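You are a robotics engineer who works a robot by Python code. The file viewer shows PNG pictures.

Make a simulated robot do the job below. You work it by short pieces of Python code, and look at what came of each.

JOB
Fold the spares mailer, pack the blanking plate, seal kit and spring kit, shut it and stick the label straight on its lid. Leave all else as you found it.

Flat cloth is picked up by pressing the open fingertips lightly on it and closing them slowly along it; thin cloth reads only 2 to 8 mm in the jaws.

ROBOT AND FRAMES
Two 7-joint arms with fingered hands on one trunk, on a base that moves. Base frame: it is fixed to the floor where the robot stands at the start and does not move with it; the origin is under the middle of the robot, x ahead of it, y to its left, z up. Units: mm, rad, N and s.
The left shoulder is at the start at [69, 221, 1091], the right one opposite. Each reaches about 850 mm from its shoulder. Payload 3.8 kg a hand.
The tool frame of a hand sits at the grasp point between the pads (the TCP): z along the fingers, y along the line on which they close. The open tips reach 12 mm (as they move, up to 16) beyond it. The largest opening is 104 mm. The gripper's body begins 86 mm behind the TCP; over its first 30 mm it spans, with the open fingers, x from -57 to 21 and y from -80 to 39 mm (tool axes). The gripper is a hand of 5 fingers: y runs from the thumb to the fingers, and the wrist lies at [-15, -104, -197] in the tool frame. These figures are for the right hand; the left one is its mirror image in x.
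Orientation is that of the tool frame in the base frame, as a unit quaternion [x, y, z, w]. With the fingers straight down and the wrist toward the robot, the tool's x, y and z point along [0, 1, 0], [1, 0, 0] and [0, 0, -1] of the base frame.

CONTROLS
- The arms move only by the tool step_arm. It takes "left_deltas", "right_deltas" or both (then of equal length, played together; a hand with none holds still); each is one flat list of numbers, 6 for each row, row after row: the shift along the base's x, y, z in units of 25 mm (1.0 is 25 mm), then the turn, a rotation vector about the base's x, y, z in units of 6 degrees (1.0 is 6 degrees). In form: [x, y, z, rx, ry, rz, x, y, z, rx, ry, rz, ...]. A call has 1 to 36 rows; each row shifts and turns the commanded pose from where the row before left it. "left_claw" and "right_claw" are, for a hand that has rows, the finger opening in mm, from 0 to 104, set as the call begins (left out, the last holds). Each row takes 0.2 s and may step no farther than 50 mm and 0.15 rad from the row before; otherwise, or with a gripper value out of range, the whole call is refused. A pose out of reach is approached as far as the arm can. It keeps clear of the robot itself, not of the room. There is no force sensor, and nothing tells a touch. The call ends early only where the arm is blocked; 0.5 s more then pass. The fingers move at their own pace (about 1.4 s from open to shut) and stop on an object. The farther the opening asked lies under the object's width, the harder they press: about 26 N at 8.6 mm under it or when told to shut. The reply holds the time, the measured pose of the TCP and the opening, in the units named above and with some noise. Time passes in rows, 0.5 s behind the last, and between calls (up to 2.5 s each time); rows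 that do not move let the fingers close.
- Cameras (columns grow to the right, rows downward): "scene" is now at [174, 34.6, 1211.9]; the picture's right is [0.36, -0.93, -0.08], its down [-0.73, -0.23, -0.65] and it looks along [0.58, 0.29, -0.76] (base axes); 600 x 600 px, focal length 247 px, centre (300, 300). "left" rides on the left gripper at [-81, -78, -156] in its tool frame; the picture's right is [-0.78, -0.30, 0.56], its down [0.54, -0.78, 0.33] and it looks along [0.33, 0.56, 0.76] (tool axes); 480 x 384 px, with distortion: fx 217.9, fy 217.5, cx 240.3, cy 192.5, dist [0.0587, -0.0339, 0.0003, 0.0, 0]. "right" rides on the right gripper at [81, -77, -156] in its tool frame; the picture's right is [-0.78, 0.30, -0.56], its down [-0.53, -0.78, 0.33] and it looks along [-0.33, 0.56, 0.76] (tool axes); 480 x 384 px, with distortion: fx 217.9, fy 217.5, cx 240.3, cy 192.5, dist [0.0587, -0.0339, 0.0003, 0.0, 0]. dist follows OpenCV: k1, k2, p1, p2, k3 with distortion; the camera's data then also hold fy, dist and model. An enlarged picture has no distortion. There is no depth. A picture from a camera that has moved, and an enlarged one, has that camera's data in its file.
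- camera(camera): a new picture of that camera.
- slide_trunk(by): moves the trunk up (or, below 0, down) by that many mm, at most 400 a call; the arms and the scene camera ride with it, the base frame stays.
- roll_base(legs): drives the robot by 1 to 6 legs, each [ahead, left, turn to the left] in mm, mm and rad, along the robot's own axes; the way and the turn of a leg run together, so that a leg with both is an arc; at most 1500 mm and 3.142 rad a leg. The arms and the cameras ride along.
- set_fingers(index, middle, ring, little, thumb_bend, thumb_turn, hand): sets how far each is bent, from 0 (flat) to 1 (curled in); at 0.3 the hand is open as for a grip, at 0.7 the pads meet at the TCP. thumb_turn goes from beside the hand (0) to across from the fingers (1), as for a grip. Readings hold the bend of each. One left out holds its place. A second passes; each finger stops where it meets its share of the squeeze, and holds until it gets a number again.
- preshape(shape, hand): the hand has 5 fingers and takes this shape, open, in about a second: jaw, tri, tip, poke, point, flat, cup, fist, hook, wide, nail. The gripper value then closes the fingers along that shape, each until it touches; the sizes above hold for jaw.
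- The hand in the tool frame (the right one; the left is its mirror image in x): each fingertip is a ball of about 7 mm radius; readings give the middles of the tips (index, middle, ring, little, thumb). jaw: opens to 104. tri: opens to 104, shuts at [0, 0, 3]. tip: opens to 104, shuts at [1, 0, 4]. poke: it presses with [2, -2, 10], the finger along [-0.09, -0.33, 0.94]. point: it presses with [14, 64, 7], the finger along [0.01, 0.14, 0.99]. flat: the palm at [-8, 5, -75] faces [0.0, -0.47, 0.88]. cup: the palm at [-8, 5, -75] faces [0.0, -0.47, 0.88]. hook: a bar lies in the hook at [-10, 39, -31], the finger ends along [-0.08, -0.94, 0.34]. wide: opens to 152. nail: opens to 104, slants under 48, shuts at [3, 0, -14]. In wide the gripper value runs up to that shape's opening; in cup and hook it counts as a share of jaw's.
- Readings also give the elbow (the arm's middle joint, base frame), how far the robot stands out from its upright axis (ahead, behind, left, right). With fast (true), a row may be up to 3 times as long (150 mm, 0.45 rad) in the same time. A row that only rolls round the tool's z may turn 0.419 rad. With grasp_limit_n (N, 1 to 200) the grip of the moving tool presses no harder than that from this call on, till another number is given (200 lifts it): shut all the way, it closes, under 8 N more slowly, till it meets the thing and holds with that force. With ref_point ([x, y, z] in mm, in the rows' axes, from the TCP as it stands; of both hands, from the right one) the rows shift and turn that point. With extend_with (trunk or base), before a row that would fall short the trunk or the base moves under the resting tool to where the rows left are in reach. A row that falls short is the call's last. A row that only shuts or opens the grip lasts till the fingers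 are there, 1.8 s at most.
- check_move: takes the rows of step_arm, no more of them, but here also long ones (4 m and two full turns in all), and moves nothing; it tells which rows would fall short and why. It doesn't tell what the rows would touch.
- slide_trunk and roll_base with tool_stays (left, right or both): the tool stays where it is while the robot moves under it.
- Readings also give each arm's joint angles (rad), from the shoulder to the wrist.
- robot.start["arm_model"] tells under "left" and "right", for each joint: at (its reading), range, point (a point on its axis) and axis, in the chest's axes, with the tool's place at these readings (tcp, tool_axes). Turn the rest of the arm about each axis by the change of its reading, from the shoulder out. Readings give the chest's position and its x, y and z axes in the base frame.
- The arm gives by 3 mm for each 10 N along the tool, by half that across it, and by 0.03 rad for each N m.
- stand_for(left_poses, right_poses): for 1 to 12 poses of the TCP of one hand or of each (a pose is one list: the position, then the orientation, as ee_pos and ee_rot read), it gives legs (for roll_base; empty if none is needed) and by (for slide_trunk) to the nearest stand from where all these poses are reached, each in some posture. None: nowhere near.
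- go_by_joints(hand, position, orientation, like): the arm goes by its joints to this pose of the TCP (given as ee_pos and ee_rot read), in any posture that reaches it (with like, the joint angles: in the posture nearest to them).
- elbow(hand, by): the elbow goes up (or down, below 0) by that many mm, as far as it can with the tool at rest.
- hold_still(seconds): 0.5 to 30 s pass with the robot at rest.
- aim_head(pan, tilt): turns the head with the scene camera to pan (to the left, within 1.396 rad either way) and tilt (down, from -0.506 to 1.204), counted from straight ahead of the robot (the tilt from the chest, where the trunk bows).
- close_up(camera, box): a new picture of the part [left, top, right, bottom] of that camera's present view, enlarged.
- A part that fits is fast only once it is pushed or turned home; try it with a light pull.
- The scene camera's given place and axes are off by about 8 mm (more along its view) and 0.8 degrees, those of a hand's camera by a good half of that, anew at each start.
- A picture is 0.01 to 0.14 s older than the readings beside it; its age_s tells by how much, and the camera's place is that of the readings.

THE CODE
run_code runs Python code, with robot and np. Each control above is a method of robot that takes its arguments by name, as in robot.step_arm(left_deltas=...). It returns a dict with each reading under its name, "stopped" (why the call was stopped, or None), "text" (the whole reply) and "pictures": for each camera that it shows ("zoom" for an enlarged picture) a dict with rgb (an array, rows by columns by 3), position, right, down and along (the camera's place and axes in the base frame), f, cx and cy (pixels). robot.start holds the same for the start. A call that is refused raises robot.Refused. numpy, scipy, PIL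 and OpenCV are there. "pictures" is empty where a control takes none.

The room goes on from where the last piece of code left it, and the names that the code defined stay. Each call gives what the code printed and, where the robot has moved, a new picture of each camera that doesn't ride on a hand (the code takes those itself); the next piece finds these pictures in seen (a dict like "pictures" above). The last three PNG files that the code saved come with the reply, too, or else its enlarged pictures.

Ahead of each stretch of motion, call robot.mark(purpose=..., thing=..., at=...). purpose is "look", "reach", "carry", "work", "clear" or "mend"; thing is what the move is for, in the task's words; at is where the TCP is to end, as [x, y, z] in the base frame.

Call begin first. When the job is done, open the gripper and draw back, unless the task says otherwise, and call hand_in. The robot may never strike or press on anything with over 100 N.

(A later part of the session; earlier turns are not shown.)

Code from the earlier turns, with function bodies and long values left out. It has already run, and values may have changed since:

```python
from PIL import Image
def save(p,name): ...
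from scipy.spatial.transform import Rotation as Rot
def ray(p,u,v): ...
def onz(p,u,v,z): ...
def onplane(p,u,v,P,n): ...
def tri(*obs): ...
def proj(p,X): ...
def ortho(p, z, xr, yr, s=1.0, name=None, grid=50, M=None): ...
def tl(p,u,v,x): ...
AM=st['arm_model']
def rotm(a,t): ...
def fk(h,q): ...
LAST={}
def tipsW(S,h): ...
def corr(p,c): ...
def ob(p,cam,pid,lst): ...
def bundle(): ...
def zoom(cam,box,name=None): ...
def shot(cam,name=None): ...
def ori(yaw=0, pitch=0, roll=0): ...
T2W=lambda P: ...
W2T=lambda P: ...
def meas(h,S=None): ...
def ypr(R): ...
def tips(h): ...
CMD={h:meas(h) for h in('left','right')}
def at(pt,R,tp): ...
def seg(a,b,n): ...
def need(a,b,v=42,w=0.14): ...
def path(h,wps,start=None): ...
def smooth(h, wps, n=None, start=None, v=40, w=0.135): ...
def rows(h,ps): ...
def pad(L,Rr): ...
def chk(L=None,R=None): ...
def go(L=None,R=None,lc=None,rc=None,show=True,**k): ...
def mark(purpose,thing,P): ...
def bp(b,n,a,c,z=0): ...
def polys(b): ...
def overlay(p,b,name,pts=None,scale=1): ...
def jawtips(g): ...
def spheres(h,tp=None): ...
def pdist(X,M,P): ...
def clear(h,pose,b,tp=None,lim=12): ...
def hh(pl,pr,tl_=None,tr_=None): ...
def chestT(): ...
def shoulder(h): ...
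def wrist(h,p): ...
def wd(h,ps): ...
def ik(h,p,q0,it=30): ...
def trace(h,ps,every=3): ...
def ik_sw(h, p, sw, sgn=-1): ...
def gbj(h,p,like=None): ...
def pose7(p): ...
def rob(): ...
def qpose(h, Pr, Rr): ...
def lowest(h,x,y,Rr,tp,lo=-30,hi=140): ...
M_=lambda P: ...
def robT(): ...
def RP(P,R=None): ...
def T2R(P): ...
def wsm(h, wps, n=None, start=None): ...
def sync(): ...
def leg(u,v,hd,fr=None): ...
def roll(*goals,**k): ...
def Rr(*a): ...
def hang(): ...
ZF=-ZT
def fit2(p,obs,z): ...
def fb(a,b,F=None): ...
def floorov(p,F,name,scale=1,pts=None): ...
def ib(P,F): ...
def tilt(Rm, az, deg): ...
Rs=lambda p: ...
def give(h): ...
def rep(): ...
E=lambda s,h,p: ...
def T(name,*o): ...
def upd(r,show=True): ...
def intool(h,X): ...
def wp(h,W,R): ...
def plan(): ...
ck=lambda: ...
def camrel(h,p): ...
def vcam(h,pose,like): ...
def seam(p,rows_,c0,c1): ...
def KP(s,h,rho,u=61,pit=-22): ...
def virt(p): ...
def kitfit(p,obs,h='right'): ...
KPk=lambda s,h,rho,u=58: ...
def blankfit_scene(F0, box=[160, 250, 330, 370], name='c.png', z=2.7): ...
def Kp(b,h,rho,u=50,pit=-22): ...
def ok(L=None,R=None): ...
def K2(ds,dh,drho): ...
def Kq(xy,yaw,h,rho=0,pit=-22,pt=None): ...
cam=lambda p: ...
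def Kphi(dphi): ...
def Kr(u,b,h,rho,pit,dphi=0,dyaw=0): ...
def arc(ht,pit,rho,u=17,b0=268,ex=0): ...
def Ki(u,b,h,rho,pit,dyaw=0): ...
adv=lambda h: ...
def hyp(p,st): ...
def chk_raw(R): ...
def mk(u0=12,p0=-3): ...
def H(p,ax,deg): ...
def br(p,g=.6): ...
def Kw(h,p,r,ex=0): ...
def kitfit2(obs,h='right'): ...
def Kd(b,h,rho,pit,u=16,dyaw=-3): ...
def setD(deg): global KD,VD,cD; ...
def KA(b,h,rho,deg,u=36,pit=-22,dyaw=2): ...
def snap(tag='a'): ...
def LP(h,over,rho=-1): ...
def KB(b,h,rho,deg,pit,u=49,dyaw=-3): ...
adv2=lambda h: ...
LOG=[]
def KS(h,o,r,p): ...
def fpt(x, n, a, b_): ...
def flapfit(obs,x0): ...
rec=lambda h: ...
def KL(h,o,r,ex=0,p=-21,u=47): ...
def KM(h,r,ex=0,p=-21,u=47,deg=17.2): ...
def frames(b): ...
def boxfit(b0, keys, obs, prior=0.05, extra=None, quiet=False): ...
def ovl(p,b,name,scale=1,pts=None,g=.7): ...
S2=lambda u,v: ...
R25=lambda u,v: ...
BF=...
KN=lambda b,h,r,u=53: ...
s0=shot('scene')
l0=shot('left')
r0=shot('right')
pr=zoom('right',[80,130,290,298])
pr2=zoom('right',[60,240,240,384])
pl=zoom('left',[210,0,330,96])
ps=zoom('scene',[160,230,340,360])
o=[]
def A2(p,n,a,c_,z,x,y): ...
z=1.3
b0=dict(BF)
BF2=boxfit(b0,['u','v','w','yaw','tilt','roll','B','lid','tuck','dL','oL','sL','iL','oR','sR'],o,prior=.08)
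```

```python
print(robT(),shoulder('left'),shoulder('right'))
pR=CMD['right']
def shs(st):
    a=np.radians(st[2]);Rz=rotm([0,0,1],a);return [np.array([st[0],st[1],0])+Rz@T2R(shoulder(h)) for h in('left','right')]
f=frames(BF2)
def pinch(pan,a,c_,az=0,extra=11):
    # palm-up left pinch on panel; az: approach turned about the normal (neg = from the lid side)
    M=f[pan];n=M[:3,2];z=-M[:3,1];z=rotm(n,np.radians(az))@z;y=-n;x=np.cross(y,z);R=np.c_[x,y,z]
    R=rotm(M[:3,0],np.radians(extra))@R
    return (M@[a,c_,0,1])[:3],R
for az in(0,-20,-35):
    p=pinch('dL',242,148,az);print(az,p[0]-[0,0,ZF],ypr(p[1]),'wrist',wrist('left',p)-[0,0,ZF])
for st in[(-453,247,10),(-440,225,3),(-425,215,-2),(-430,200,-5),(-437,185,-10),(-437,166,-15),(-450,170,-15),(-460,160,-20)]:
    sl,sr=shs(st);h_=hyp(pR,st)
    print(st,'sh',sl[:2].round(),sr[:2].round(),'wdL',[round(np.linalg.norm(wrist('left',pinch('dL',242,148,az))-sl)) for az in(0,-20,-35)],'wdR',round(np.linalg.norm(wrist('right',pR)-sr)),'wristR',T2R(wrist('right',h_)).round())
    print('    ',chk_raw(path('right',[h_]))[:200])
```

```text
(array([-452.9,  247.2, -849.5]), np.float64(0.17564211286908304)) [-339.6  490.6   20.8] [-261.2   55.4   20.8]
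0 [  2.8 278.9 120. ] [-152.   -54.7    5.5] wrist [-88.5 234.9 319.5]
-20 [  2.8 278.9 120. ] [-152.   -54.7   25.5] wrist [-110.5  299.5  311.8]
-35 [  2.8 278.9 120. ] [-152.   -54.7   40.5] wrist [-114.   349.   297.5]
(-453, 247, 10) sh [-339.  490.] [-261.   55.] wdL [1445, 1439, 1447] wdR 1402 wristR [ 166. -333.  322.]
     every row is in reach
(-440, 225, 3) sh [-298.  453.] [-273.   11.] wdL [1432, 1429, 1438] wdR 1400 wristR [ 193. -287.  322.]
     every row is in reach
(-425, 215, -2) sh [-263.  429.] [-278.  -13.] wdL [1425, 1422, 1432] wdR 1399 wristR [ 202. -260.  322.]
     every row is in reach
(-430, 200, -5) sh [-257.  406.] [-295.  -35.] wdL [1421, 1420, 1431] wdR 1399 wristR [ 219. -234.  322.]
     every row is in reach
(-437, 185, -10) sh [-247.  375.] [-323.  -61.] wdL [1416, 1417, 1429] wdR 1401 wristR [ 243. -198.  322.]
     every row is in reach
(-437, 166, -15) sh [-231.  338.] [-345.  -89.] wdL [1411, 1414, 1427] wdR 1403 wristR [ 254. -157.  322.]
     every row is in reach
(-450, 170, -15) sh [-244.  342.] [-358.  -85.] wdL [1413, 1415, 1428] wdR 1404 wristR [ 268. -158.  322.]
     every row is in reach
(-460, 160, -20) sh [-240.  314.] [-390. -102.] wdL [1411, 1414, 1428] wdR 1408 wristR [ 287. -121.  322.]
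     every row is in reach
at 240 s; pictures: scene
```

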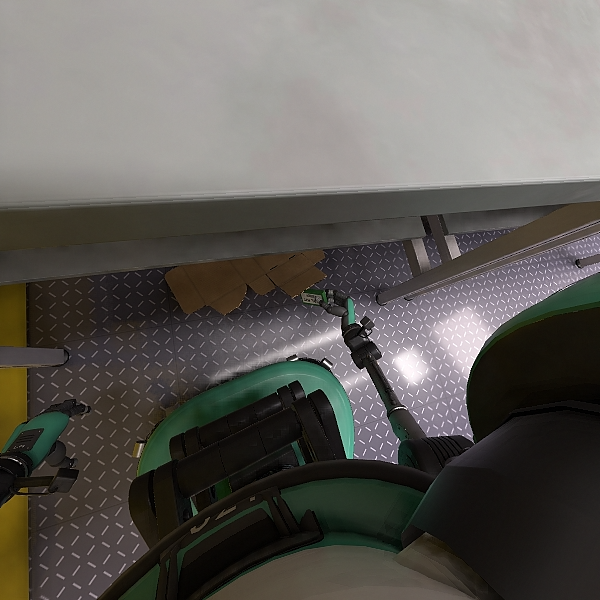

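```python
def shs(st):
    a=np.radians(st[2]);Rz=rotm([0,0,1],a);return [np.array([st[0],st[1],ZF])+Rz@T2R(shoulder(h)) for h in('left','right')]
def chkL(L):
    r=robot.check_move(left_deltas=rows('left',L));return r['text'].split('\n')[0][:330]
for st in[(-440,225,3),(-425,215,-2),(-420,205,-4),(-430,200,-5),(-425,190,-8),(-437,185,-10),(-437,166,-15)]:
    sl,sr=shs(st)
    print(st,'sh',sl[:2].round(),sr[:2].round(),'wdL',[round(np.linalg.norm(wrist('left',pinch('dL',242,148,az))-sl)) for az in(0,-20,-35)],'wdR',round(np.linalg.norm(wrist('right',pR)-sr)))
st=(-425,190,-8)
for az in(0,-20):
    p=hyp(pinch('dL',242,148,az),st)
    print(az,'robot frame TCP',T2R(p[0]).round(),'wrist',T2R(wrist('left',p)).round())
    for sg in(-1,1):
        for sw in(0,30):
            q,cst,el=ik_sw('left',p,sw,sg);print('  ',sg,sw,np.round(q,2),'%.1e'%cst,T2R(el).round())
print(AM['left']['range'])
```

```text
(-440, 225, 3) sh [-298.  453.] [-273.   11.] wdL [628, 609, 610] wdR 553
(-425, 215, -2) sh [-263.  429.] [-278.  -13.] wdL [610, 593, 597] wdR 552
(-420, 205, -4) sh [-251.  414.] [-281.  -28.] wdL [601, 587, 592] wdR 551
(-430, 200, -5) sh [-257.  406.] [-295.  -35.] wdL [601, 587, 593] wdR 552
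(-425, 190, -8) sh [-242.  386.] [-302.  -52.] wdL [591, 580, 588] wdR 553
(-437, 185, -10) sh [-247.  375.] [-323.  -61.] wdL [590, 580, 589] wdR 556
(-437, 166, -15) sh [-231.  338.] [-345.  -89.] wdL [578, 573, 585] wdR 561
0 robot frame TCP [411. 148. 120.] wrist [327.  91. 319.]
   -1 0 [ 0.4 -0.1 -0.4  0.8 -0.6 -0.6 -1.7] 1.3e-20 [151. 194. 578.]
   -1 30 [ 0.6  0.1 -0.9  0.8 -0.3 -0.7 -1.4] 9.7e-26 [182. 234. 578.]
   1 0 [ 0.4 -0.1 -0.4  0.8  2.6  0.6  1.4] 4.3e-21 [151. 194. 578.]
   1 30 [ 0.6  0.1 -0.9  0.8  2.8  0.7  1.7] 3.8e-15 [182. 234. 578.]
-20 robot frame TCP [411. 148. 120.] wrist [296. 152. 312.]
   -1 0 [ 0.3  0.  -0.3  0.9 -0.1 -0.3 -2.5] 6.9e-29 [116. 219. 579.]
   -1 30 [ 0.4  0.2 -0.8  0.9 -0.3 -0.3 -1.7] 5.6e-28 [146. 269. 581.]
   1 0 [ 0.3  0.  -0.4  0.9  2.9  0.3  0.9] 4.4e-04 [120. 221. 579.]
   1 30 [ 0.4  0.2 -0.8  0.9  2.8  0.3  1.4] 1.5e-21 [146. 269. 581.]
[[-1.15192, 2.96706], [-0.40143, 2.56563], [-2.56563, 2.56563], [0.03491, 2.51327], [-2.86234, 2.86234], [-2.00713, 2.00713], [-3.00197, 3.00197]]
at 240 s; pictures: none, as the robot has not moved
```

```python
st=(-425,190,-8)
G=pinch('dL',242,146,-6,11)
pre=(G[0]-G[1][:,2]*62+np.array([0,0,-8]),G[1])
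pre_h=hyp(pre,st);G_h=hyp(G,st)
print('pre',pre[0]-[0,0,ZF],'robot',T2R(pre_h[0]).round(),'wrist',T2R(wrist('left',pre_h)).round(),ypr(pre_h[1]))
c0=CMD['left'];print('now wrist',T2R(wrist('left',c0)).round(),'elbow',T2R(W2T(LAST['left_elbow'])).round())
o_,a_=robT();hd=np.degrees(a_)
W0=wrist('left',c0);W1=wrist('left',pre_h)
def wr(x,y,z): return RP([x,y,z])
wps=[wp('left',wr(260,290,450),ori(hd-60,-25)),wp('left',wr(310,200,410),ori(hd-110,-38,5)),pre_h]
Lp=wsm('left',wps,n=22)
trace('left',Lp,3)
for p in Lp[::3]+[Lp[-1]]: print(T2R(p[0]).round(),(p[0]-[0,0,ZF]).round(),clear('left',p,BF2,jawtips(80),40))
print(chkL(Lp+path('left',[(*G_h,4)],start=Lp[-1])))
```

```text
pre [-45.1 267.2 146.3] robot [365. 129. 146.] wrist [270.  90. 345.] [-133.9  -54.7   11.5]
now wrist [227. 354. 490.] elbow [ 56. 468. 746.]
0 [-23. 106. -40. 188.  27. -49.  51.] err0.000 elbow [-468.  721. -108.] wd [414.]
3 [  3. 106. -68. 183.  35. -52.  19.] err0.000 elbow [-439.  723. -129.] wd [426.]
6 [ 24. 101. -89. 177.  45. -59. -16.] err0.000 elbow [-414.  717. -151.] wd [439.]
9 [  39.   93. -102.  170.   43.  -70.  -44.] err0.000 elbow [-391.  704. -175.] wd [454.]
12 [  53.   83. -113.  162.   39.  -79.  -70.] err0.000 elbow [-363.  688. -196.] wd [472.]
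15 [  62.   73. -124.  152.   28.  -84.  -90.] err0.000 elbow [-342.  666. -214.] wd [490.]
18 [  66.   57. -134.  138.    4.  -84. -100.] err0.000 elbow [-325.  630. -237.] wd [516.]
21 [  68.   37. -146.  115.  -21.  -81. -106.] err0.000 elbow [-309.  575. -259.] wd [553.]
[253. 321. 262.] [-260.  608.  262.] {}
[252. 296. 244.] [-257.  582.  244.] {}
[253. 273. 227.] [-252.  560.  227.] {}
[277. 264. 213.] [-226.  556.  213.] {'table': ('palm', 38.7)}
[309. 252. 201.] [-193.  549.  201.] {'table': ('palm', 21.7)}
[331. 232. 187.] [-168.  533.  187.] {'table': ('littletip', 17.7)}
[355. 191. 168.] [-136.  497.  168.] {'table': ('thumbtip', -2.0)}
[365. 129. 146.] [-116.  438.  146.] {'table': ('thumbtip', -674.7)}
[365. 129. 146.] [-116.  438.  146.] {'table': ('thumbtip', -674.7)}
left hand would fall short: row 22 (row 22: the arm would meet the robot's body; short by 19.0 mm and 0.087 rad; another posture of the arm reaches the last pose; with extend_with the robot looks for a place from which the rows are in reach)
at 240 s; pictures: scene
```

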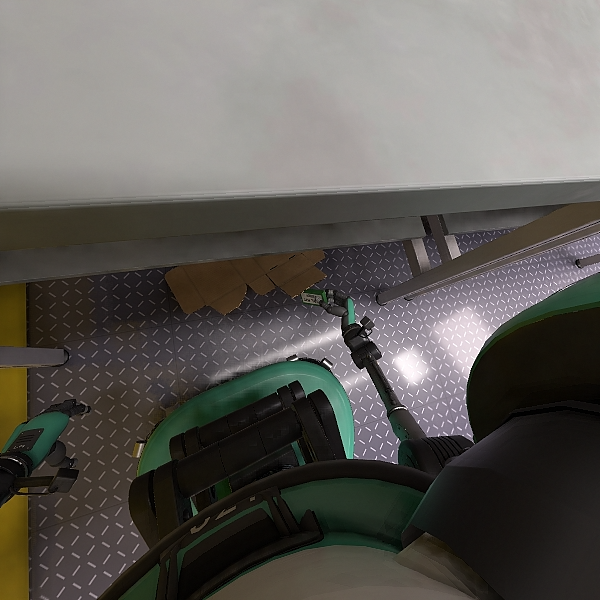

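```python
def plan(st,az,back=58,ex=11):
    G=pinch('dL',242,146,az,ex);pre=(G[0]-G[1][:,2]*back+np.array([0,0,-6]),G[1]);pre_h=hyp(pre,st);G_h=hyp(G,st)
    wps=[wp('left',wr(260,300,450),ori(hd-60,-25)),wp('left',wr(315,220,410),ori(hd-110,-38,5)),pre_h]
    Lp=wsm('left',wps,n=22);return G,pre,Lp,Lp+path('left',[(*G_h,4)],start=Lp[-1])
for st in[(-425,190,-8),(-437,175,-10),(-445,165,-14),(-440,190,-10),(-450,180,-15)]:
    sl,sr=shs(st)
    print(st,sl[:2].round(),chk_raw(path('right',[hyp(pR,st)]))[:60])
    for az in(-6,-14,-22):
        G,pre,Lp,Lall=plan(st,az)
        q=LAST['left_joint angles']
        for p in Lall: q,e,el=ik('left',p,q)
        print('  ',az,'wd',round(np.linalg.norm(wrist('left',G)-sl)),'preW',T2R(wrist('left',Lp[-1])).round(),np.round(q,1),chkL(Lall)[:130])
```

```text
(-425, 190, -8) [-242.  386.] every row is in reach
   -6 wd 587 preW [273.  92. 345.] [ 0.8  0.3 -1.4  0.9 -0.1 -0.6 -1.1] left hand would fall short: row 22 (row 22: the arm would meet the robot's body; short by 16.0 mm and 0.07 rad; another posture of
   -14 wd 582 preW [258. 124. 340.] [ 0.7  0.3 -1.4  0.9 -0.3 -0.5 -1.1] left hand would fall short: row 22 (row 22: the arm would meet the robot's body; short by 18.0 mm and 0.087 rad; another posture o
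   -22 wd 582 preW [246. 157. 333.] [ 0.7  0.4 -1.4  0.9 -0.4 -0.4 -1.1] left hand would fall short: row 22 (row 22: the arm would meet the robot's body; short by 15.0 mm and 0.087 rad; another posture o
(-437, 175, -10) [-247.  365.] every row is in reach
   -6 wd 583 preW [279. 118. 345.] [ 0.8  0.3 -1.4  0.9 -0.1 -0.6 -1.1] every row is in reach
   -14 wd 580 preW [262. 149. 340.] [ 0.7  0.4 -1.4  0.9 -0.3 -0.5 -1.1] every row is in reach
   -22 wd 580 preW [250. 182. 333.] [ 0.7  0.4 -1.3  0.9 -0.5 -0.3 -1. ] every row is in reach
(-445, 165, -14) [-242.  341.] every row is in reach
   -6 wd 578 preW [275. 149. 345.] [ 0.7  0.4 -1.4  1.  -0.1 -0.6 -1.1] every row is in reach
   -14 wd 576 preW [257. 179. 340.] [ 0.7  0.5 -1.4  1.  -0.3 -0.5 -1. ] every row is in reach
   -22 wd 577 preW [242. 210. 333.] [ 0.6  0.5 -1.3  1.  -0.5 -0.3 -0.9] every row is in reach
(-440, 190, -10) [-250.  380.] every row is in reach
   -6 wd 587 preW [285. 104. 345.] [ 0.8  0.3 -1.4  0.9 -0.1 -0.6 -1.1] every row is in reach
   -14 wd 583 preW [268. 135. 340.] [ 0.7  0.4 -1.4  0.9 -0.2 -0.5 -1.1] every row is in reach
   -22 wd 583 preW [255. 168. 333.] [ 0.7  0.4 -1.4  0.9 -0.4 -0.4 -1. ] every row is in reach
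(-450, 180, -15) [-244.  352.] every row is in reach
   -6 wd 581 preW [281. 140. 345.] [ 0.7  0.4 -1.4  0.9 -0.1 -0.6 -1.1] every row is in reach
   -14 wd 577 preW [262. 170. 340.] [ 0.7  0.4 -1.4  1.  -0.3 -0.5 -1. ] every row is in reach
   -22 wd 578 preW [247. 201. 333.] [ 0.7  0.5 -1.3  1.  -0.5 -0.3 -0.9] every row is in reach
at 240 s; pictures: scene
```

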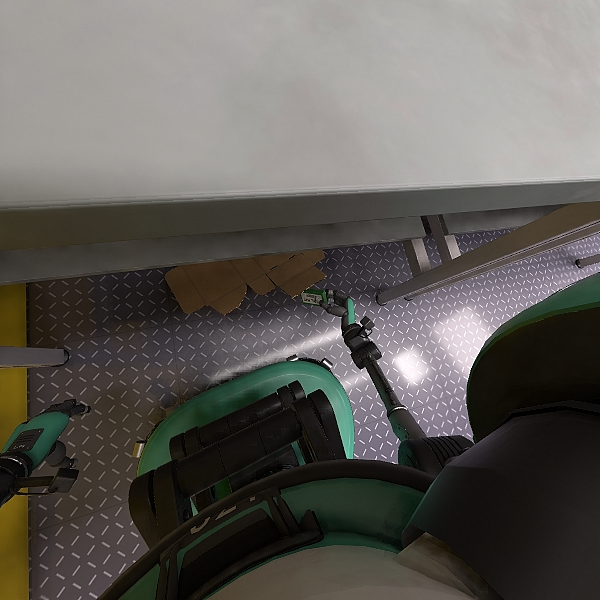

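```python
m0=meas('right');cR=CMD['right']
mark('mend','spares mailer blank',G[0])
r=roll((-446,213,0),tool_stays='right')
m1=meas('right');print('drift',m1[0]-m0[0],np.degrees(Rot.from_matrix(m1[1]@m0[1].T).as_rotvec()))
pr3=zoom('right',[80,130,290,298]);Image.fromarray(br(pr3)['rgb']).resize((960,768),Image.BICUBIC).save('a.png')
```

```text
t 241.0 stopped None
  left [-240.4  597.8 -580.9] [ -7.6 -19.8  -0.3] err [0. 0. 0.] grip 80.1 elbow [-455.  712. -103.] q [-31 104 -30 191  25 -49  60]
  right [ -38.2   -0.5 -626.6] [-51.7 -15.7  63.2] err [0. 0. 0.] grip 9.7 elbow [-391.   19. -246.] q [  1  -1  32 113 -59  52 207]
robot [-447.4  237.2] 7.7 [397.0, 355.0, 547.0, 376.0]
drift [ 1.4  0.9 -0.5] [-0.1  0.1  0.2]
at 241 s; pictures: scene, a.png
```

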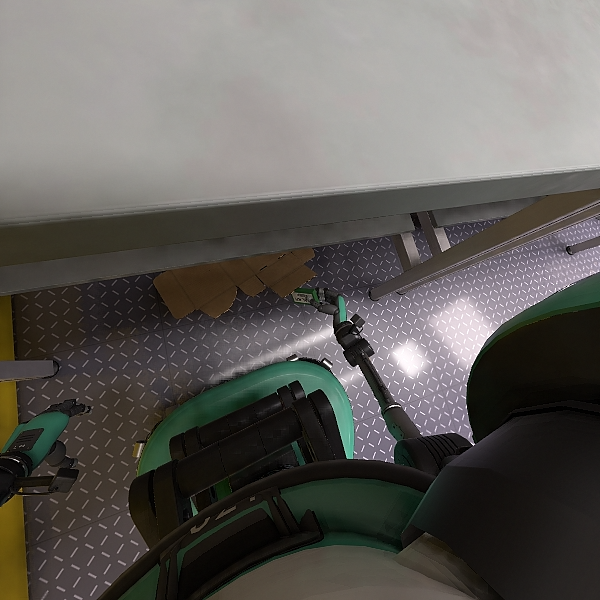

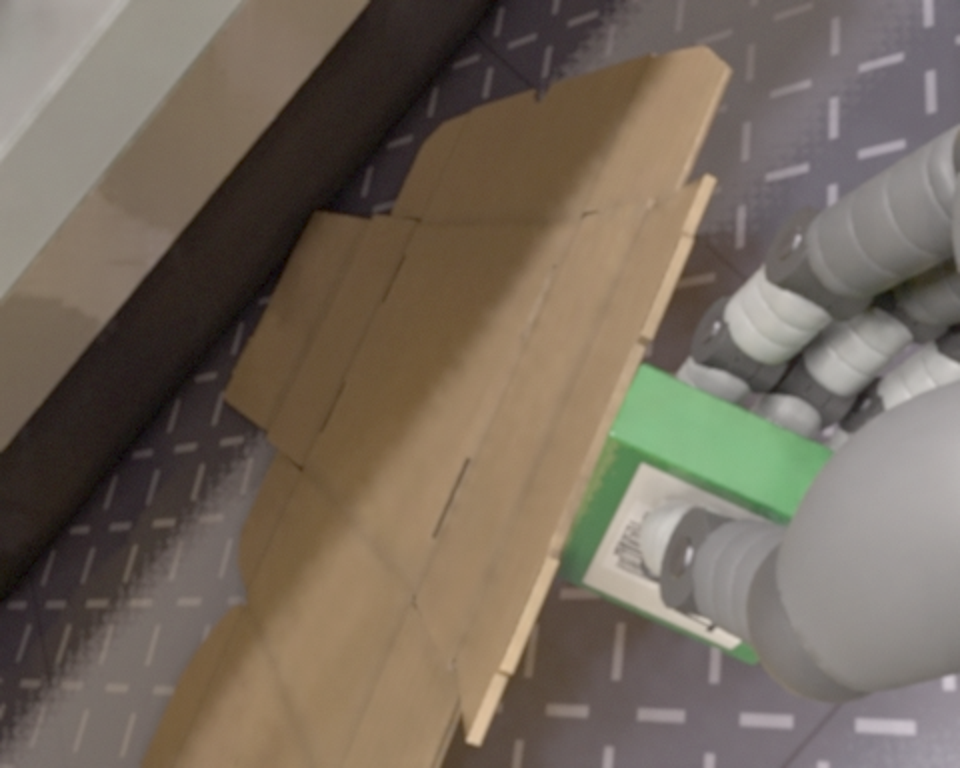

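```python
print(LOG[-1]['t'])
pR=meas('right')
for st in[(-446,225,4),(-446,213,0),(-443,197,-5),(-440,180,-10)]:
    h_=hyp(pR,st);q,e,el=ik('right',h_,LAST['right_joint angles'])
    print(st,np.round(q,2),T2R(el).round(),T2R(wrist('right',h_)).round(),chk_raw(path('right',[(*h_,6)]))[:200])
print('now',np.round(LAST['right_joint angles'],2),T2R(W2T(LAST['right_elbow'])).round(),T2R(wrist('right',pR)).round())
```

```text
237.5
(-446, 225, 4) [ 0.  -0.   0.3  1.1 -0.6  0.5  2. ] [  35. -218.  602.] [ 195. -290.  324.] every row is in reach
(-446, 213, 0) [ 0.1 -0.1  0.2  1.1 -0.7  0.5  2. ] [  42. -212.  599.] [ 215. -264.  324.] every row is in reach
(-443, 197, -5) [ 0.1 -0.1  0.1  1.1 -0.7  0.4  2. ] [  50. -201.  597.] [ 233. -229.  324.] every row is in reach
(-440, 180, -10) [ 0.1 -0.1  0.1  1.1 -0.8  0.4  2. ] [  58. -189.  595.] [ 246. -191.  324.] every row is in reach
now [ 0.  -0.   0.3  1.1 -0.6  0.5  2.1] [  27. -224.  604.] [ 176. -314.  324.]
at 241 s; pictures: scene
```

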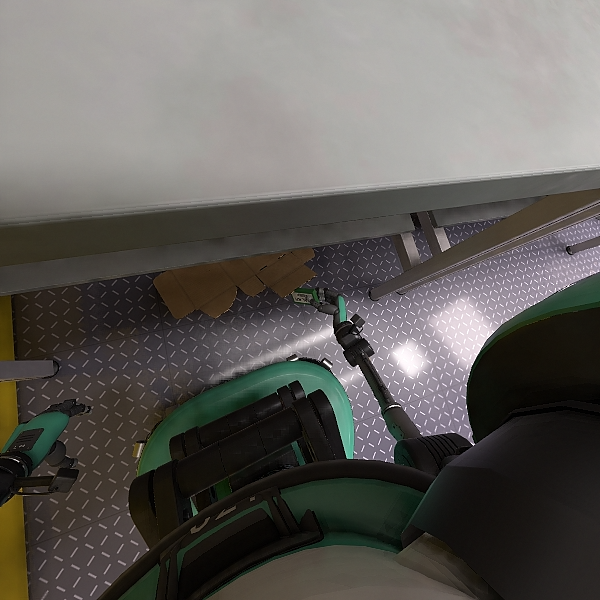

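```python
m0=meas('right')
r=roll((-443,197,-5),tool_stays='right');print(r['text'].split('\n')[-2:])
m1=meas('right');print('drift',m1[0]-m0[0],np.degrees(Rot.from_matrix(m1[1]@m0[1].T).as_rotvec()))
pr3=zoom('right',[80,130,290,298]);Image.fromarray(br(pr3)['rgb']).resize((960,768),Image.BICUBIC).save('a.png')
```

```text
t 241.8 stopped None
  left [-233.1  590.2 -579.2] [ -8.8 -19.6  -0.2] err [0. 0. 0.] grip 80.1 elbow [-447.  708. -102.] q [-31 104 -30 191  25 -49  60]
  right [ -38.7   -0.9 -627. ] [-51.7 -15.8  63.1] err [0. 0. 0.] grip 9.7 elbow [-392.   15. -244.] q [  1  -1  31 114 -60  50 206]
robot [-446.2  236.4] 6.3 [402.0, 356.0, 546.0, 367.0]
['head pan, tilt: [-0.452, 0.85]', 'cut short: leg 1']
drift [-0.5 -0.3 -0.4] [-0.   0.2  0. ]
at 242 s; pictures: scene, a.png
```

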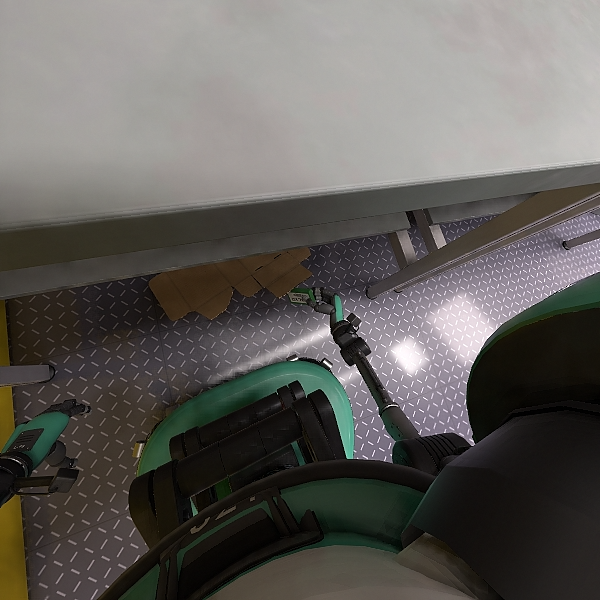

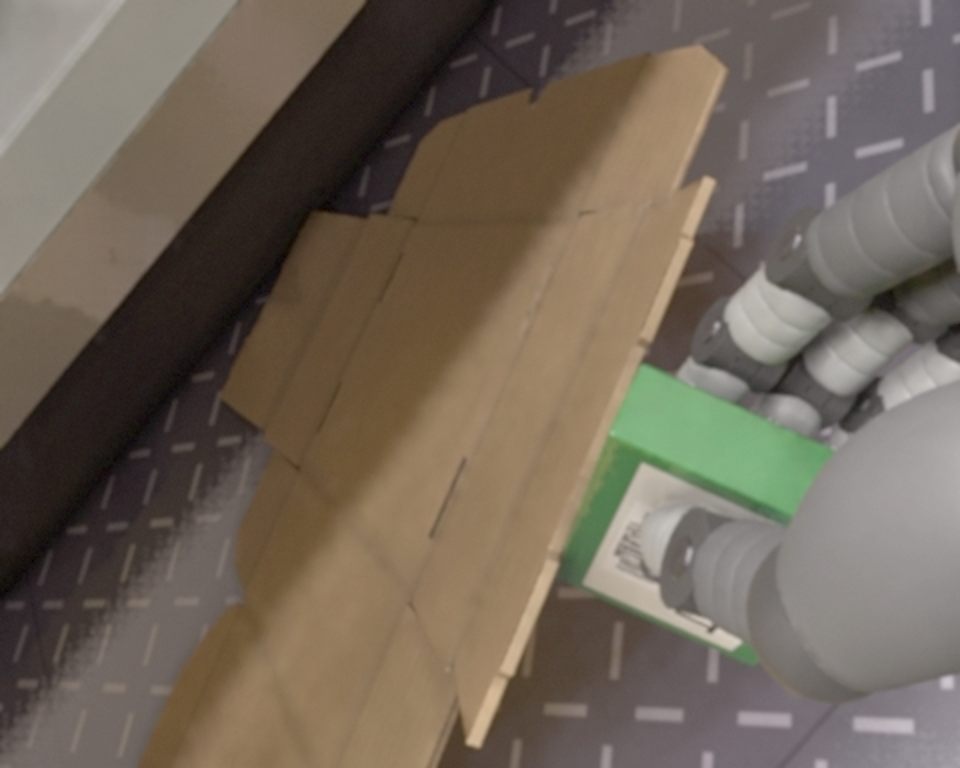

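```python
pR=meas('right')
for st in[None,(-443,197,-5),(-440,180,-10)]:
    h_=pR if st is None else hyp(pR,st)
    for sw in(-15,0,15,30,45,60):
        q,cst,el=ik_sw('right',h_,sw,1);print(st,sw,np.round(q,2),'%.0e'%cst,T2R(el).round())
```

```text
None -15 [ 0.1 -0.2  0.7  1.1 -1.2  0.7  2.3] 1e-19 [  59. -172.  597.]
None 0 [ 0.  -0.1  0.5  1.1 -0.9  0.6  2.2] 3e-25 [  39. -202.  601.]
None 15 [-0.   0.   0.2  1.1 -0.5  0.5  2. ] 4e-31 [  27. -237.  605.]
None 30 [-0.   0.2  0.   1.1  0.   0.5  1.7] 8e-27 [  24. -274.  611.]
None 45 [-0.   0.3 -0.2  1.1  0.5  0.5  1.4] 3e-21 [  32. -310.  617.]
None 60 [ 0.   0.5 -0.4  1.1  0.9  0.6  1.2] 2e-19 [  48. -343.  623.]
(-443, 197, -5) -15 [ 0.1 -0.2  0.3  1.2 -1.   0.5  2.2] 1e-24 [  56. -175.  597.]
(-443, 197, -5) 0 [ 0.1 -0.1  0.1  1.2 -0.6  0.4  1.9] 3e-31 [  48. -211.  596.]
(-443, 197, -5) 15 [ 0.1  0.1 -0.1  1.2 -0.1  0.3  1.6] 1e-24 [  49. -249.  597.]
(-443, 197, -5) 30 [ 0.1  0.2 -0.3  1.2  0.5  0.4  1.2] 5e-24 [  60. -285.  599.]
(-443, 197, -5) 45 [ 0.2  0.4 -0.6  1.2  1.   0.5  1. ] 5e-20 [  79. -317.  602.]
(-443, 197, -5) 60 [ 0.3  0.5 -0.8  1.2  1.3  0.6  0.9] 9e-31 [ 106. -343.  606.]
(-440, 180, -10) -15 [ 0.1 -0.2  0.2  1.1 -0.9  0.4  2.1] 3e-27 [  60. -176.  596.]
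(-440, 180, -10) 0 [ 0.1 -0.  -0.1  1.1 -0.5  0.3  1.8] 4e-31 [  57. -212.  593.]
(-440, 180, -10) 15 [ 0.1  0.1 -0.3  1.1  0.1  0.3  1.4] 2e-30 [  63. -249.  592.]
(-440, 180, -10) 30 [ 0.2  0.2 -0.5  1.1  0.7  0.4  1.1] 5e-28 [  78. -282.  593.]
(-440, 180, -10) 45 [ 0.3  0.4 -0.7  1.1  1.1  0.5  0.9] 2e-23 [ 101. -311.  595.]
(-440, 180, -10) 60 [ 0.4  0.5 -1.   1.1  1.4  0.6  0.8] 4e-27 [ 131. -333.  599.]
at 242 s; pictures: none, as the robot has not moved
```

```python
m0=meas('right')
r=robot.elbow(hand='right',by=8);upd(r);print(r['text'].split('\n')[-2:])
m1=meas('right');print('drift',m1[0]-m0[0],np.degrees(Rot.from_matrix(m1[1]@m0[1].T).as_rotvec()),T2R(W2T(LAST['right_elbow'])).round())
if np.linalg.norm(m1[0]-m0[0])<4:
    r=roll((-443,197,-5),tool_stays='right');print(r['text'].split('\n')[-2:])
    m1=meas('right');print('drift',m1[0]-m0[0],np.degrees(Rot.from_matrix(m1[1]@m0[1].T).as_rotvec()),T2R(W2T(LAST['right_elbow'])).round())
pr3=zoom('right',[80,130,290,298]);Image.fromarray(br(pr3)['rgb']).resize((960,768),Image.BICUBIC).save('a.png')
```

```text
t 242.7 stopped None
  left [-233.   590.4 -579.5] [ -8.8 -19.6  -0.2] err [ 0.1  0.2 -0.3] grip 80.1 elbow [-447.  708. -102.] q [-31 104 -30 191  25 -49  60]
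  right [ -38.8   -1.6 -627.4] [-51.8 -15.7  63. ] err [-0.  -0.7 -0.4] grip 9.7 elbow [-397.   -8. -240.] q [ -1   7  18 114 -34  47 192]
['chest axes: [[0.776, 0.3693, -0.5113], [-0.4297, 0.903, -0.0001], [0.4617, 0.2197, 0.8594]]', 'head pan, tilt: [-0.452, 0.85]']
drift [-0.  -0.7 -0.4] [-0.1 -0.  -0. ] [  22. -249.  610.]
t 244.8 stopped None
  left [-165.2  503.6 -580.1] [-20.  -19.6  -0.1] err [0. 0. 0.] grip 80.1 elbow [-350.  659. -103.] q [-31 104 -30 191  25 -49  60]
  right [ -39.7   -0.7 -627.4] [-51.5 -15.9  63.1] err [0. 0. 0.] grip 9.7 elbow [-415.  -35. -251.] q [  7   1   1 115 -41  37 183]
robot [-445.5  195.5] -4.8 [445.0, 356.0, 547.0, 349.0]
['chest axes: [[0.8334, 0.2102, -0.5112], [-0.2449, 0.9696, -0.0005], [0.4955, 0.1256, 0.8595]]', 'head pan, tilt: [-0.452, 0.85]']
drift [-1.   0.1 -0.4] [0.1 0.  0.2] [  49. -227.  598.]
at 245 s; pictures: scene, a.png
```

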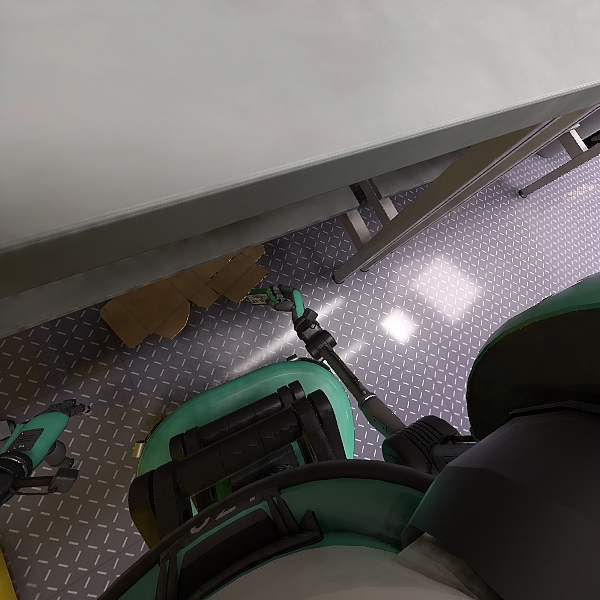

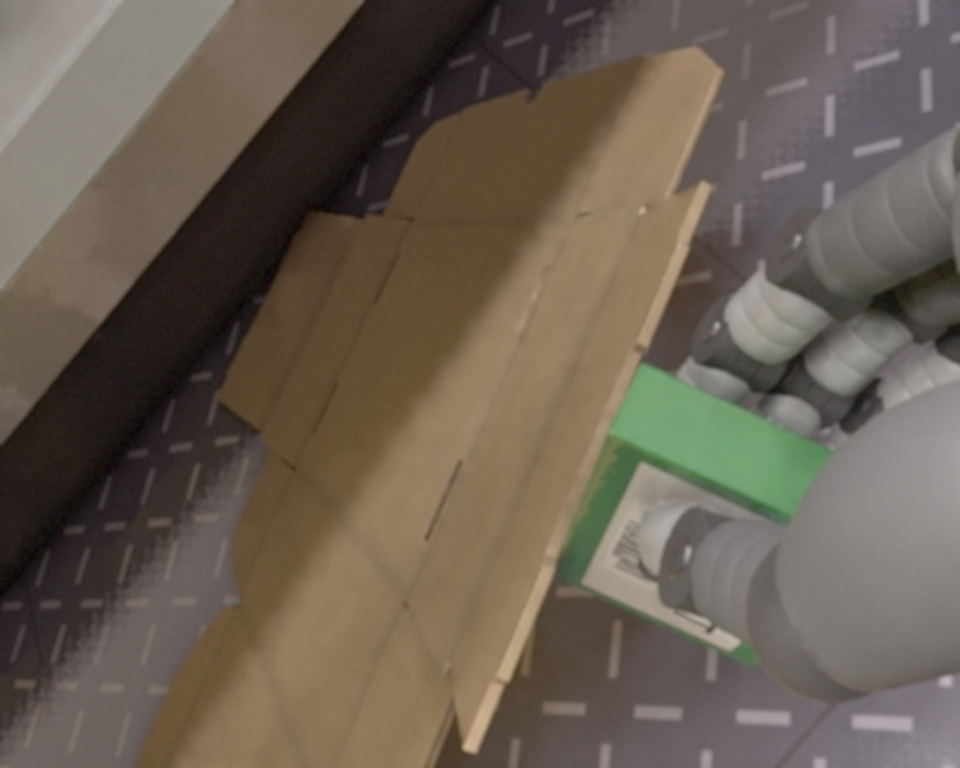

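```python
o_,a_=robT();hd=np.degrees(a_);print(shoulder('left'))
def plan(az,back=58,ex=11,a=242,c_=146):
    G=pinch('dL',a,c_,az,ex);pre=(G[0]-G[1][:,2]*back+np.array([0,0,-6]),G[1])
    wps=[wp('left',wr(255,300,460),ori(hd-60,-25)),wp('left',wr(300,220,420),ori(hd-110,-38,5)),pre]
    Lp=wsm('left',wps,n=22);return G,pre,Lp,Lp+path('left',[(*G,4)],start=Lp[-1])
for az in(-6,-12,-18):
    G,pre,Lp,Lall=plan(az)
    q=LAST['left_joint angles']
    for p in Lall: q,e,el=ik('left',p,q)
    print('  ',az,'wd',wd('left',[pre,G]),'preW',T2R(wrist('left',Lp[-1])).round(),np.round(q,1),el.round(),chkL(Lall)[:130])
G,pre,Lp,Lall=plan(-10)
for p in Lall[::2]+[Lall[-1]]:
    cl=clear('left',p,BF2,jawtips(70),60);cl.pop('table',0);print((p[0]-[0,0,ZF]).round(),cl,hh(p,meas('right')))
```

```text
[-273.7  403.9   21.3]
   -6 wd [566. 600.] preW [299.  73. 345.] [ 0.8  0.2 -1.4  0.7 -0.1 -0.6 -1.2] [-189.  414. -260.] every row is in reach
   -12 wd [560. 595.] preW [288.  97. 342.] [ 0.8  0.2 -1.4  0.8 -0.1 -0.5 -1.2] [-193.  432. -259.] every row is in reach
   -18 wd [557. 593.] preW [279. 122. 337.] [ 0.8  0.3 -1.4  0.8 -0.2 -0.4 -1.2] [-196.  446. -259.] every row is in reach
[-167.  496.  265.] {} ('cam', 'cam', 415)
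[-171.  481.  255.] {} ('cam', 'wrist', 413)
[-174.  467.  245.] {} ('index', 'thumbtip', 404)
[-174.  456.  236.] {} ('index', 'thumbtip', 388)
[-160.  452.  226.] {} ('middle', 'thumbtip', 377)
[-142.  447.  218.] {} ('little', 'thumbtip', 358)
[-123.  438.  209.] {} ('little', 'thumbtip', 337)
[-107.  422.  199.] {} ('little', 'thumbtip', 315)
[-83. 392. 186.] {} ('little', 'thumbtip', 284)
[-62. 351. 171.] {'dL': ('ringtip', 32.7)} ('palm', 'thumbtip', 248)
[-47. 300. 154.] {'dL': ('middletip', 27.3)} ('palm', 'thumbtip', 210)
[-31. 274. 139.] {'dL': ('indextip', 32.4)} ('palm', 'thumbtip', 191)
[ -7. 278. 126.] {'lid': ('thumbtip', 48.2), 'dL': ('index', 24.8)} ('palm', 'thumbtip', 193)
[  4. 280. 119.] {'lid': ('thumbtip', 39.0), 'dL': ('index', 21.0), 'eBL': ('littletip', 59.0)} ('palm', 'thumbtip', 195)
at 245 s; pictures: scene
```

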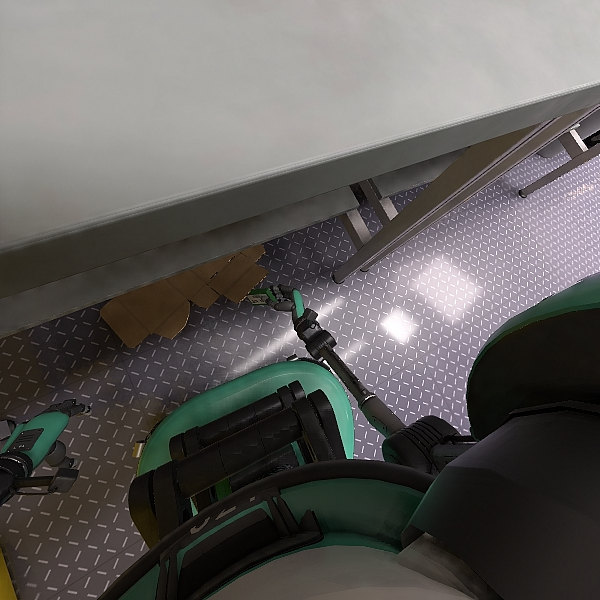

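```python
G,pre,Lp,Lall=plan(-10,back=64,a=238,c_=141)
print(wd('left',[G]));ok(Lall)
mark('mend','spares mailer blank',G[0])
m0=meas('right')
go(L=Lp,lc=66)
m1=meas('right');print('right drift',m1[0]-m0[0])
l1=shot('left');ovl(l1,BF2,'a.png',2,pts=[G[0]])
ps=zoom('scene',[80,230,280,400]);ovl(ps,BF2,'b.png',1.6,pts=[G[0]])
```

```text
[600.]
check 26 rows: every row is in reach
left fingertips at the last pose, as now bent (base frame): [[566.0, 215.0, 76.0], [576.0, 201.0, 78.0], [582.0, 185.0, 83.0], [579.0, 167.0, 93.0], [606.0, 250.0, 155.0]]
t 249.8 stopped None
  left [ -41.9  269.1 -702.5] [-152.1  -55.1   15.4] err [0.3 0.  0. ] grip 66.3 elbow [-218.  463. -260.] q [  70   32 -141  109  -21  -73 -119]
  right [ -39.9   -1.  -627.5] [-51.5 -15.9  63.1] err [-0.2 -0.3 -0.1] grip 9.6 elbow [-416.  -32. -254.] q [  7   1   1 115 -41  37 183]
right drift [-0.2 -0.3 -0.1]
at 250 s; pictures: scene, a.png, b.png
```

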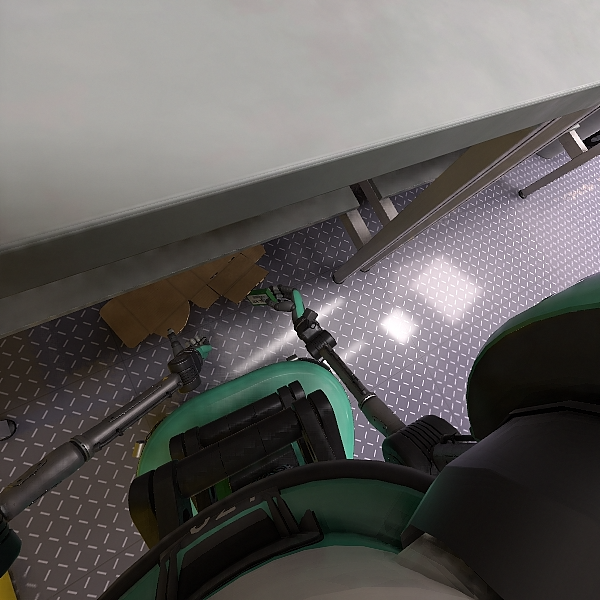

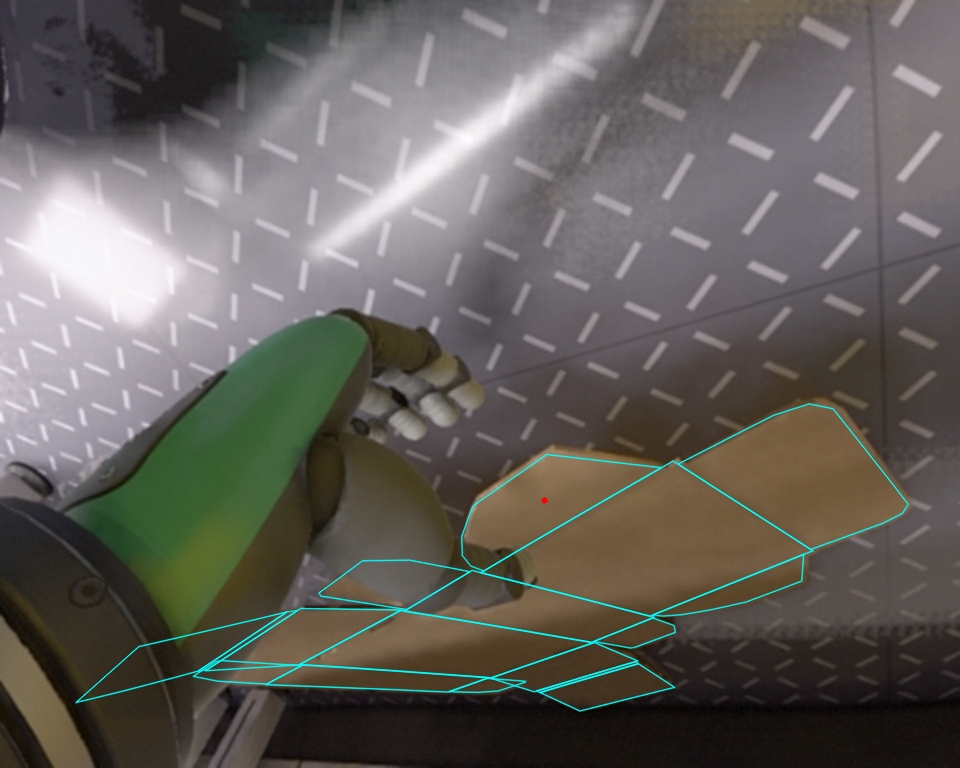

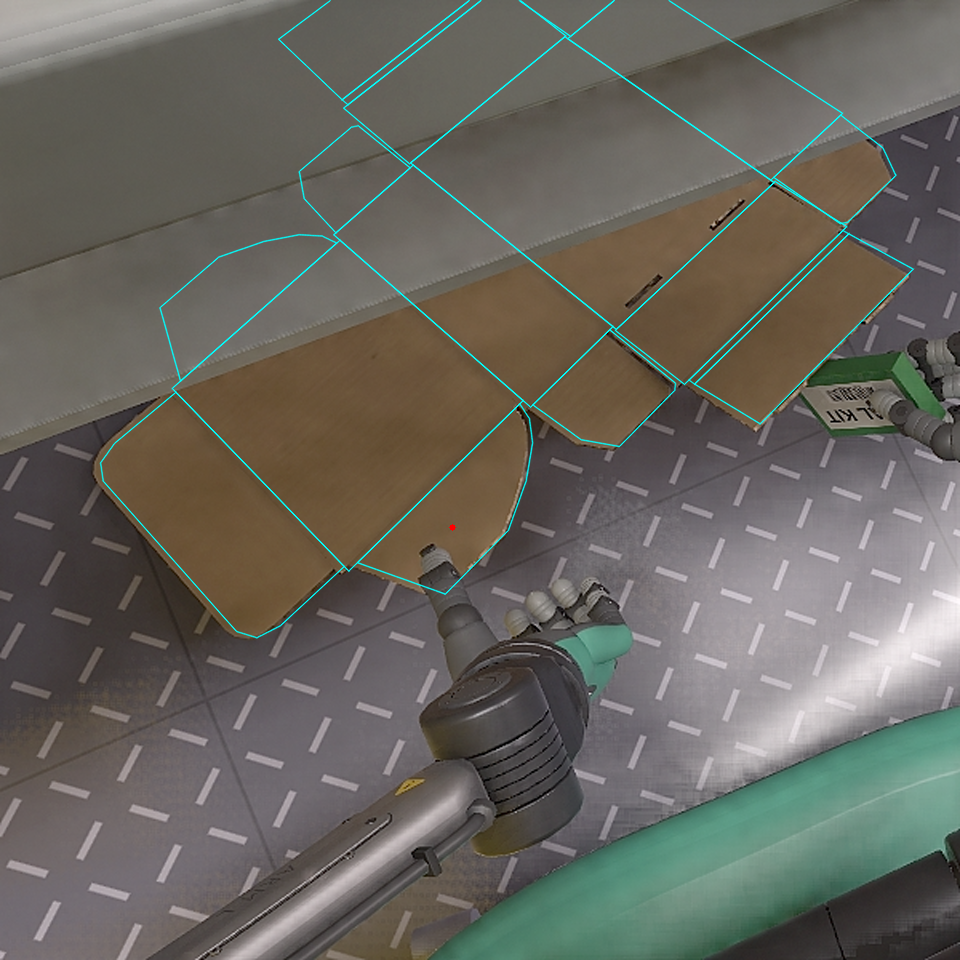

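```python
G2=(G[0]+np.array([-1,2,0.]),G[1])
Lp=path('left',[(*G2,5)]);ok(Lp)
go(L=Lp,show=False)
go(L=[G2]*2,lc=0)
print(np.round(LAST['left_fingertips'],1),LAST['left_bend'])
l1=zoom('left',[140,140,380,332]);Image.fromarray(br(l1)['rgb']).resize((960,768),Image.BICUBIC).save('a.png')
ps=zoom('scene',[80,230,280,400]);ovl(ps,BF2,'b.png',1.6,pts=[G[0]])
```

```text
check 5 rows: every row is in reach
left fingertips at the last pose, as now bent (base frame): [[568.0, 219.0, 82.0], [577.0, 205.0, 84.0], [583.0, 189.0, 88.0], [582.0, 172.0, 96.0], [602.0, 248.0, 149.0]]
t 254.2 stopped None
  left [   9.1  277.5 -733.1] [-152.5  -55.1   14.9] err [-0.2 -2.2 -1. ] grip 0.0 elbow [-193.  418. -261.] q [  80   18 -140   74  -14  -53 -125]
  right [ -39.9   -1.1 -627.5] [-51.5 -15.9  63.1] err [-0.1 -0.4 -0.1] grip 10.3 elbow [-414.  -35. -253.] q [  7   1   1 115 -41  37 183]
[[ -6.7   3.2   4.7]
 [ 13.3   2.4   2.8]
 [ 28.1   3.2   0.4]
 [ 42.7   4.1 -11.5]
 [ -1.4  -7.9   3.3]] [0.7, 0.71, 0.71, 0.71, 0.69, 1.0]
at 254 s; pictures: scene, a.png, b.png
```

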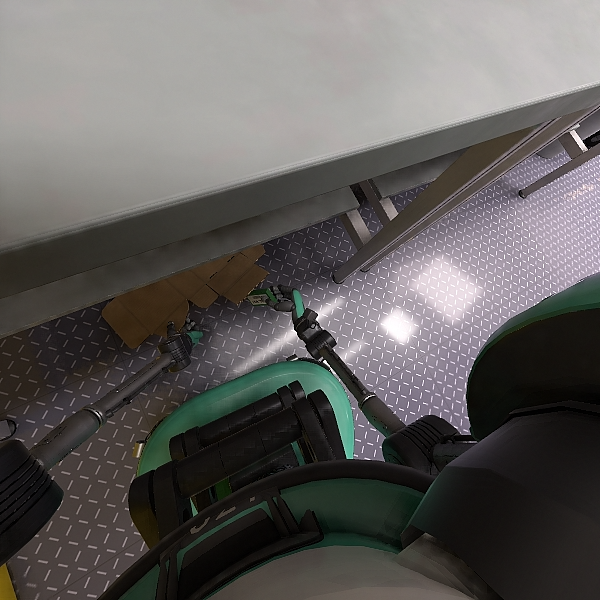

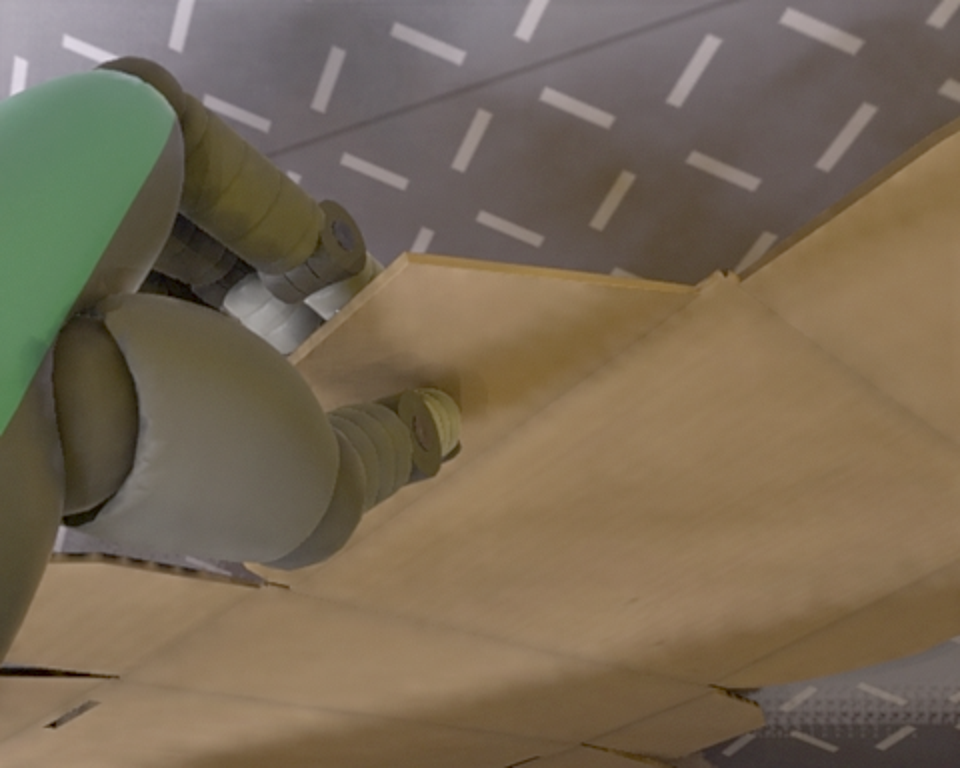

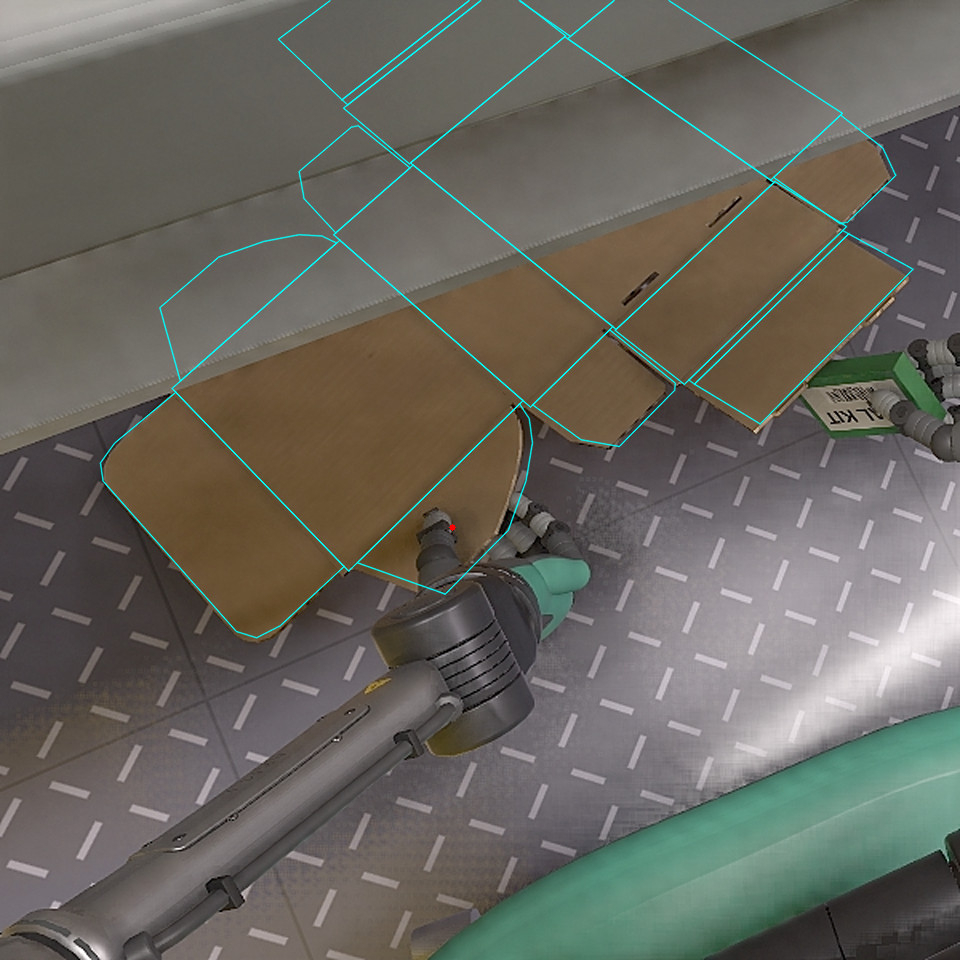

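```python
print('start was',W2T([0,0,0]))
mL=meas('left');Mh=np.eye(4);Mh[:3,:3]=mL[1];Mh[:3,3]=mL[0];MH0=Mh.copy()
mark('mend','spares mailer blank',mL[0]+[-350,0,0])
t0=LAST['t']
r=roll((-795,200,-5));print(r['text'].split('\n')[-2:],'dt',LAST['t']-t0)
def HM(p):
    M=np.eye(4);M[:3,:3]=p[1];M[:3,3]=p[0];return M
b=dict(BF2);b['M']=HM(meas('left'))@np.linalg.inv(MH0)
s=shot('scene');ovl(s,b,'a.png',2)
l1=zoom('left',[140,140,380,332]);Image.fromarray(br(l1)['rgb']).resize((960,768),Image.BICUBIC).save('b.png')
```

```text
start was [-617.4  250.1 -849.5]
t 256.6 stopped None
  left [-340.5  281.1 -732.3] [-152.4  -54.9   15.3] err [0. 0. 0.] grip 0.0 elbow [-540.  423. -261.] q [  80   18 -140   74  -13  -52 -125]
  right [-389.1    2.4 -626.6] [-51.8 -15.8  63.2] err [0. 0. 0.] grip 9.8 elbow [-767.  -30. -252.] q [  7   1   1 115 -41  37 183]
robot [-796.   202.6] -4.9 [464.0, 373.0, 353.0, 346.0]
['chest axes: [[0.834, 0.2082, -0.5109], [-0.2421, 0.9702, 0.0002], [0.4957, 0.1236, 0.8596]]', 'head pan, tilt: [-0.452, 0.85]'] dt 2.400000000000034
at 257 s; pictures: scene, a.png, b.png
```

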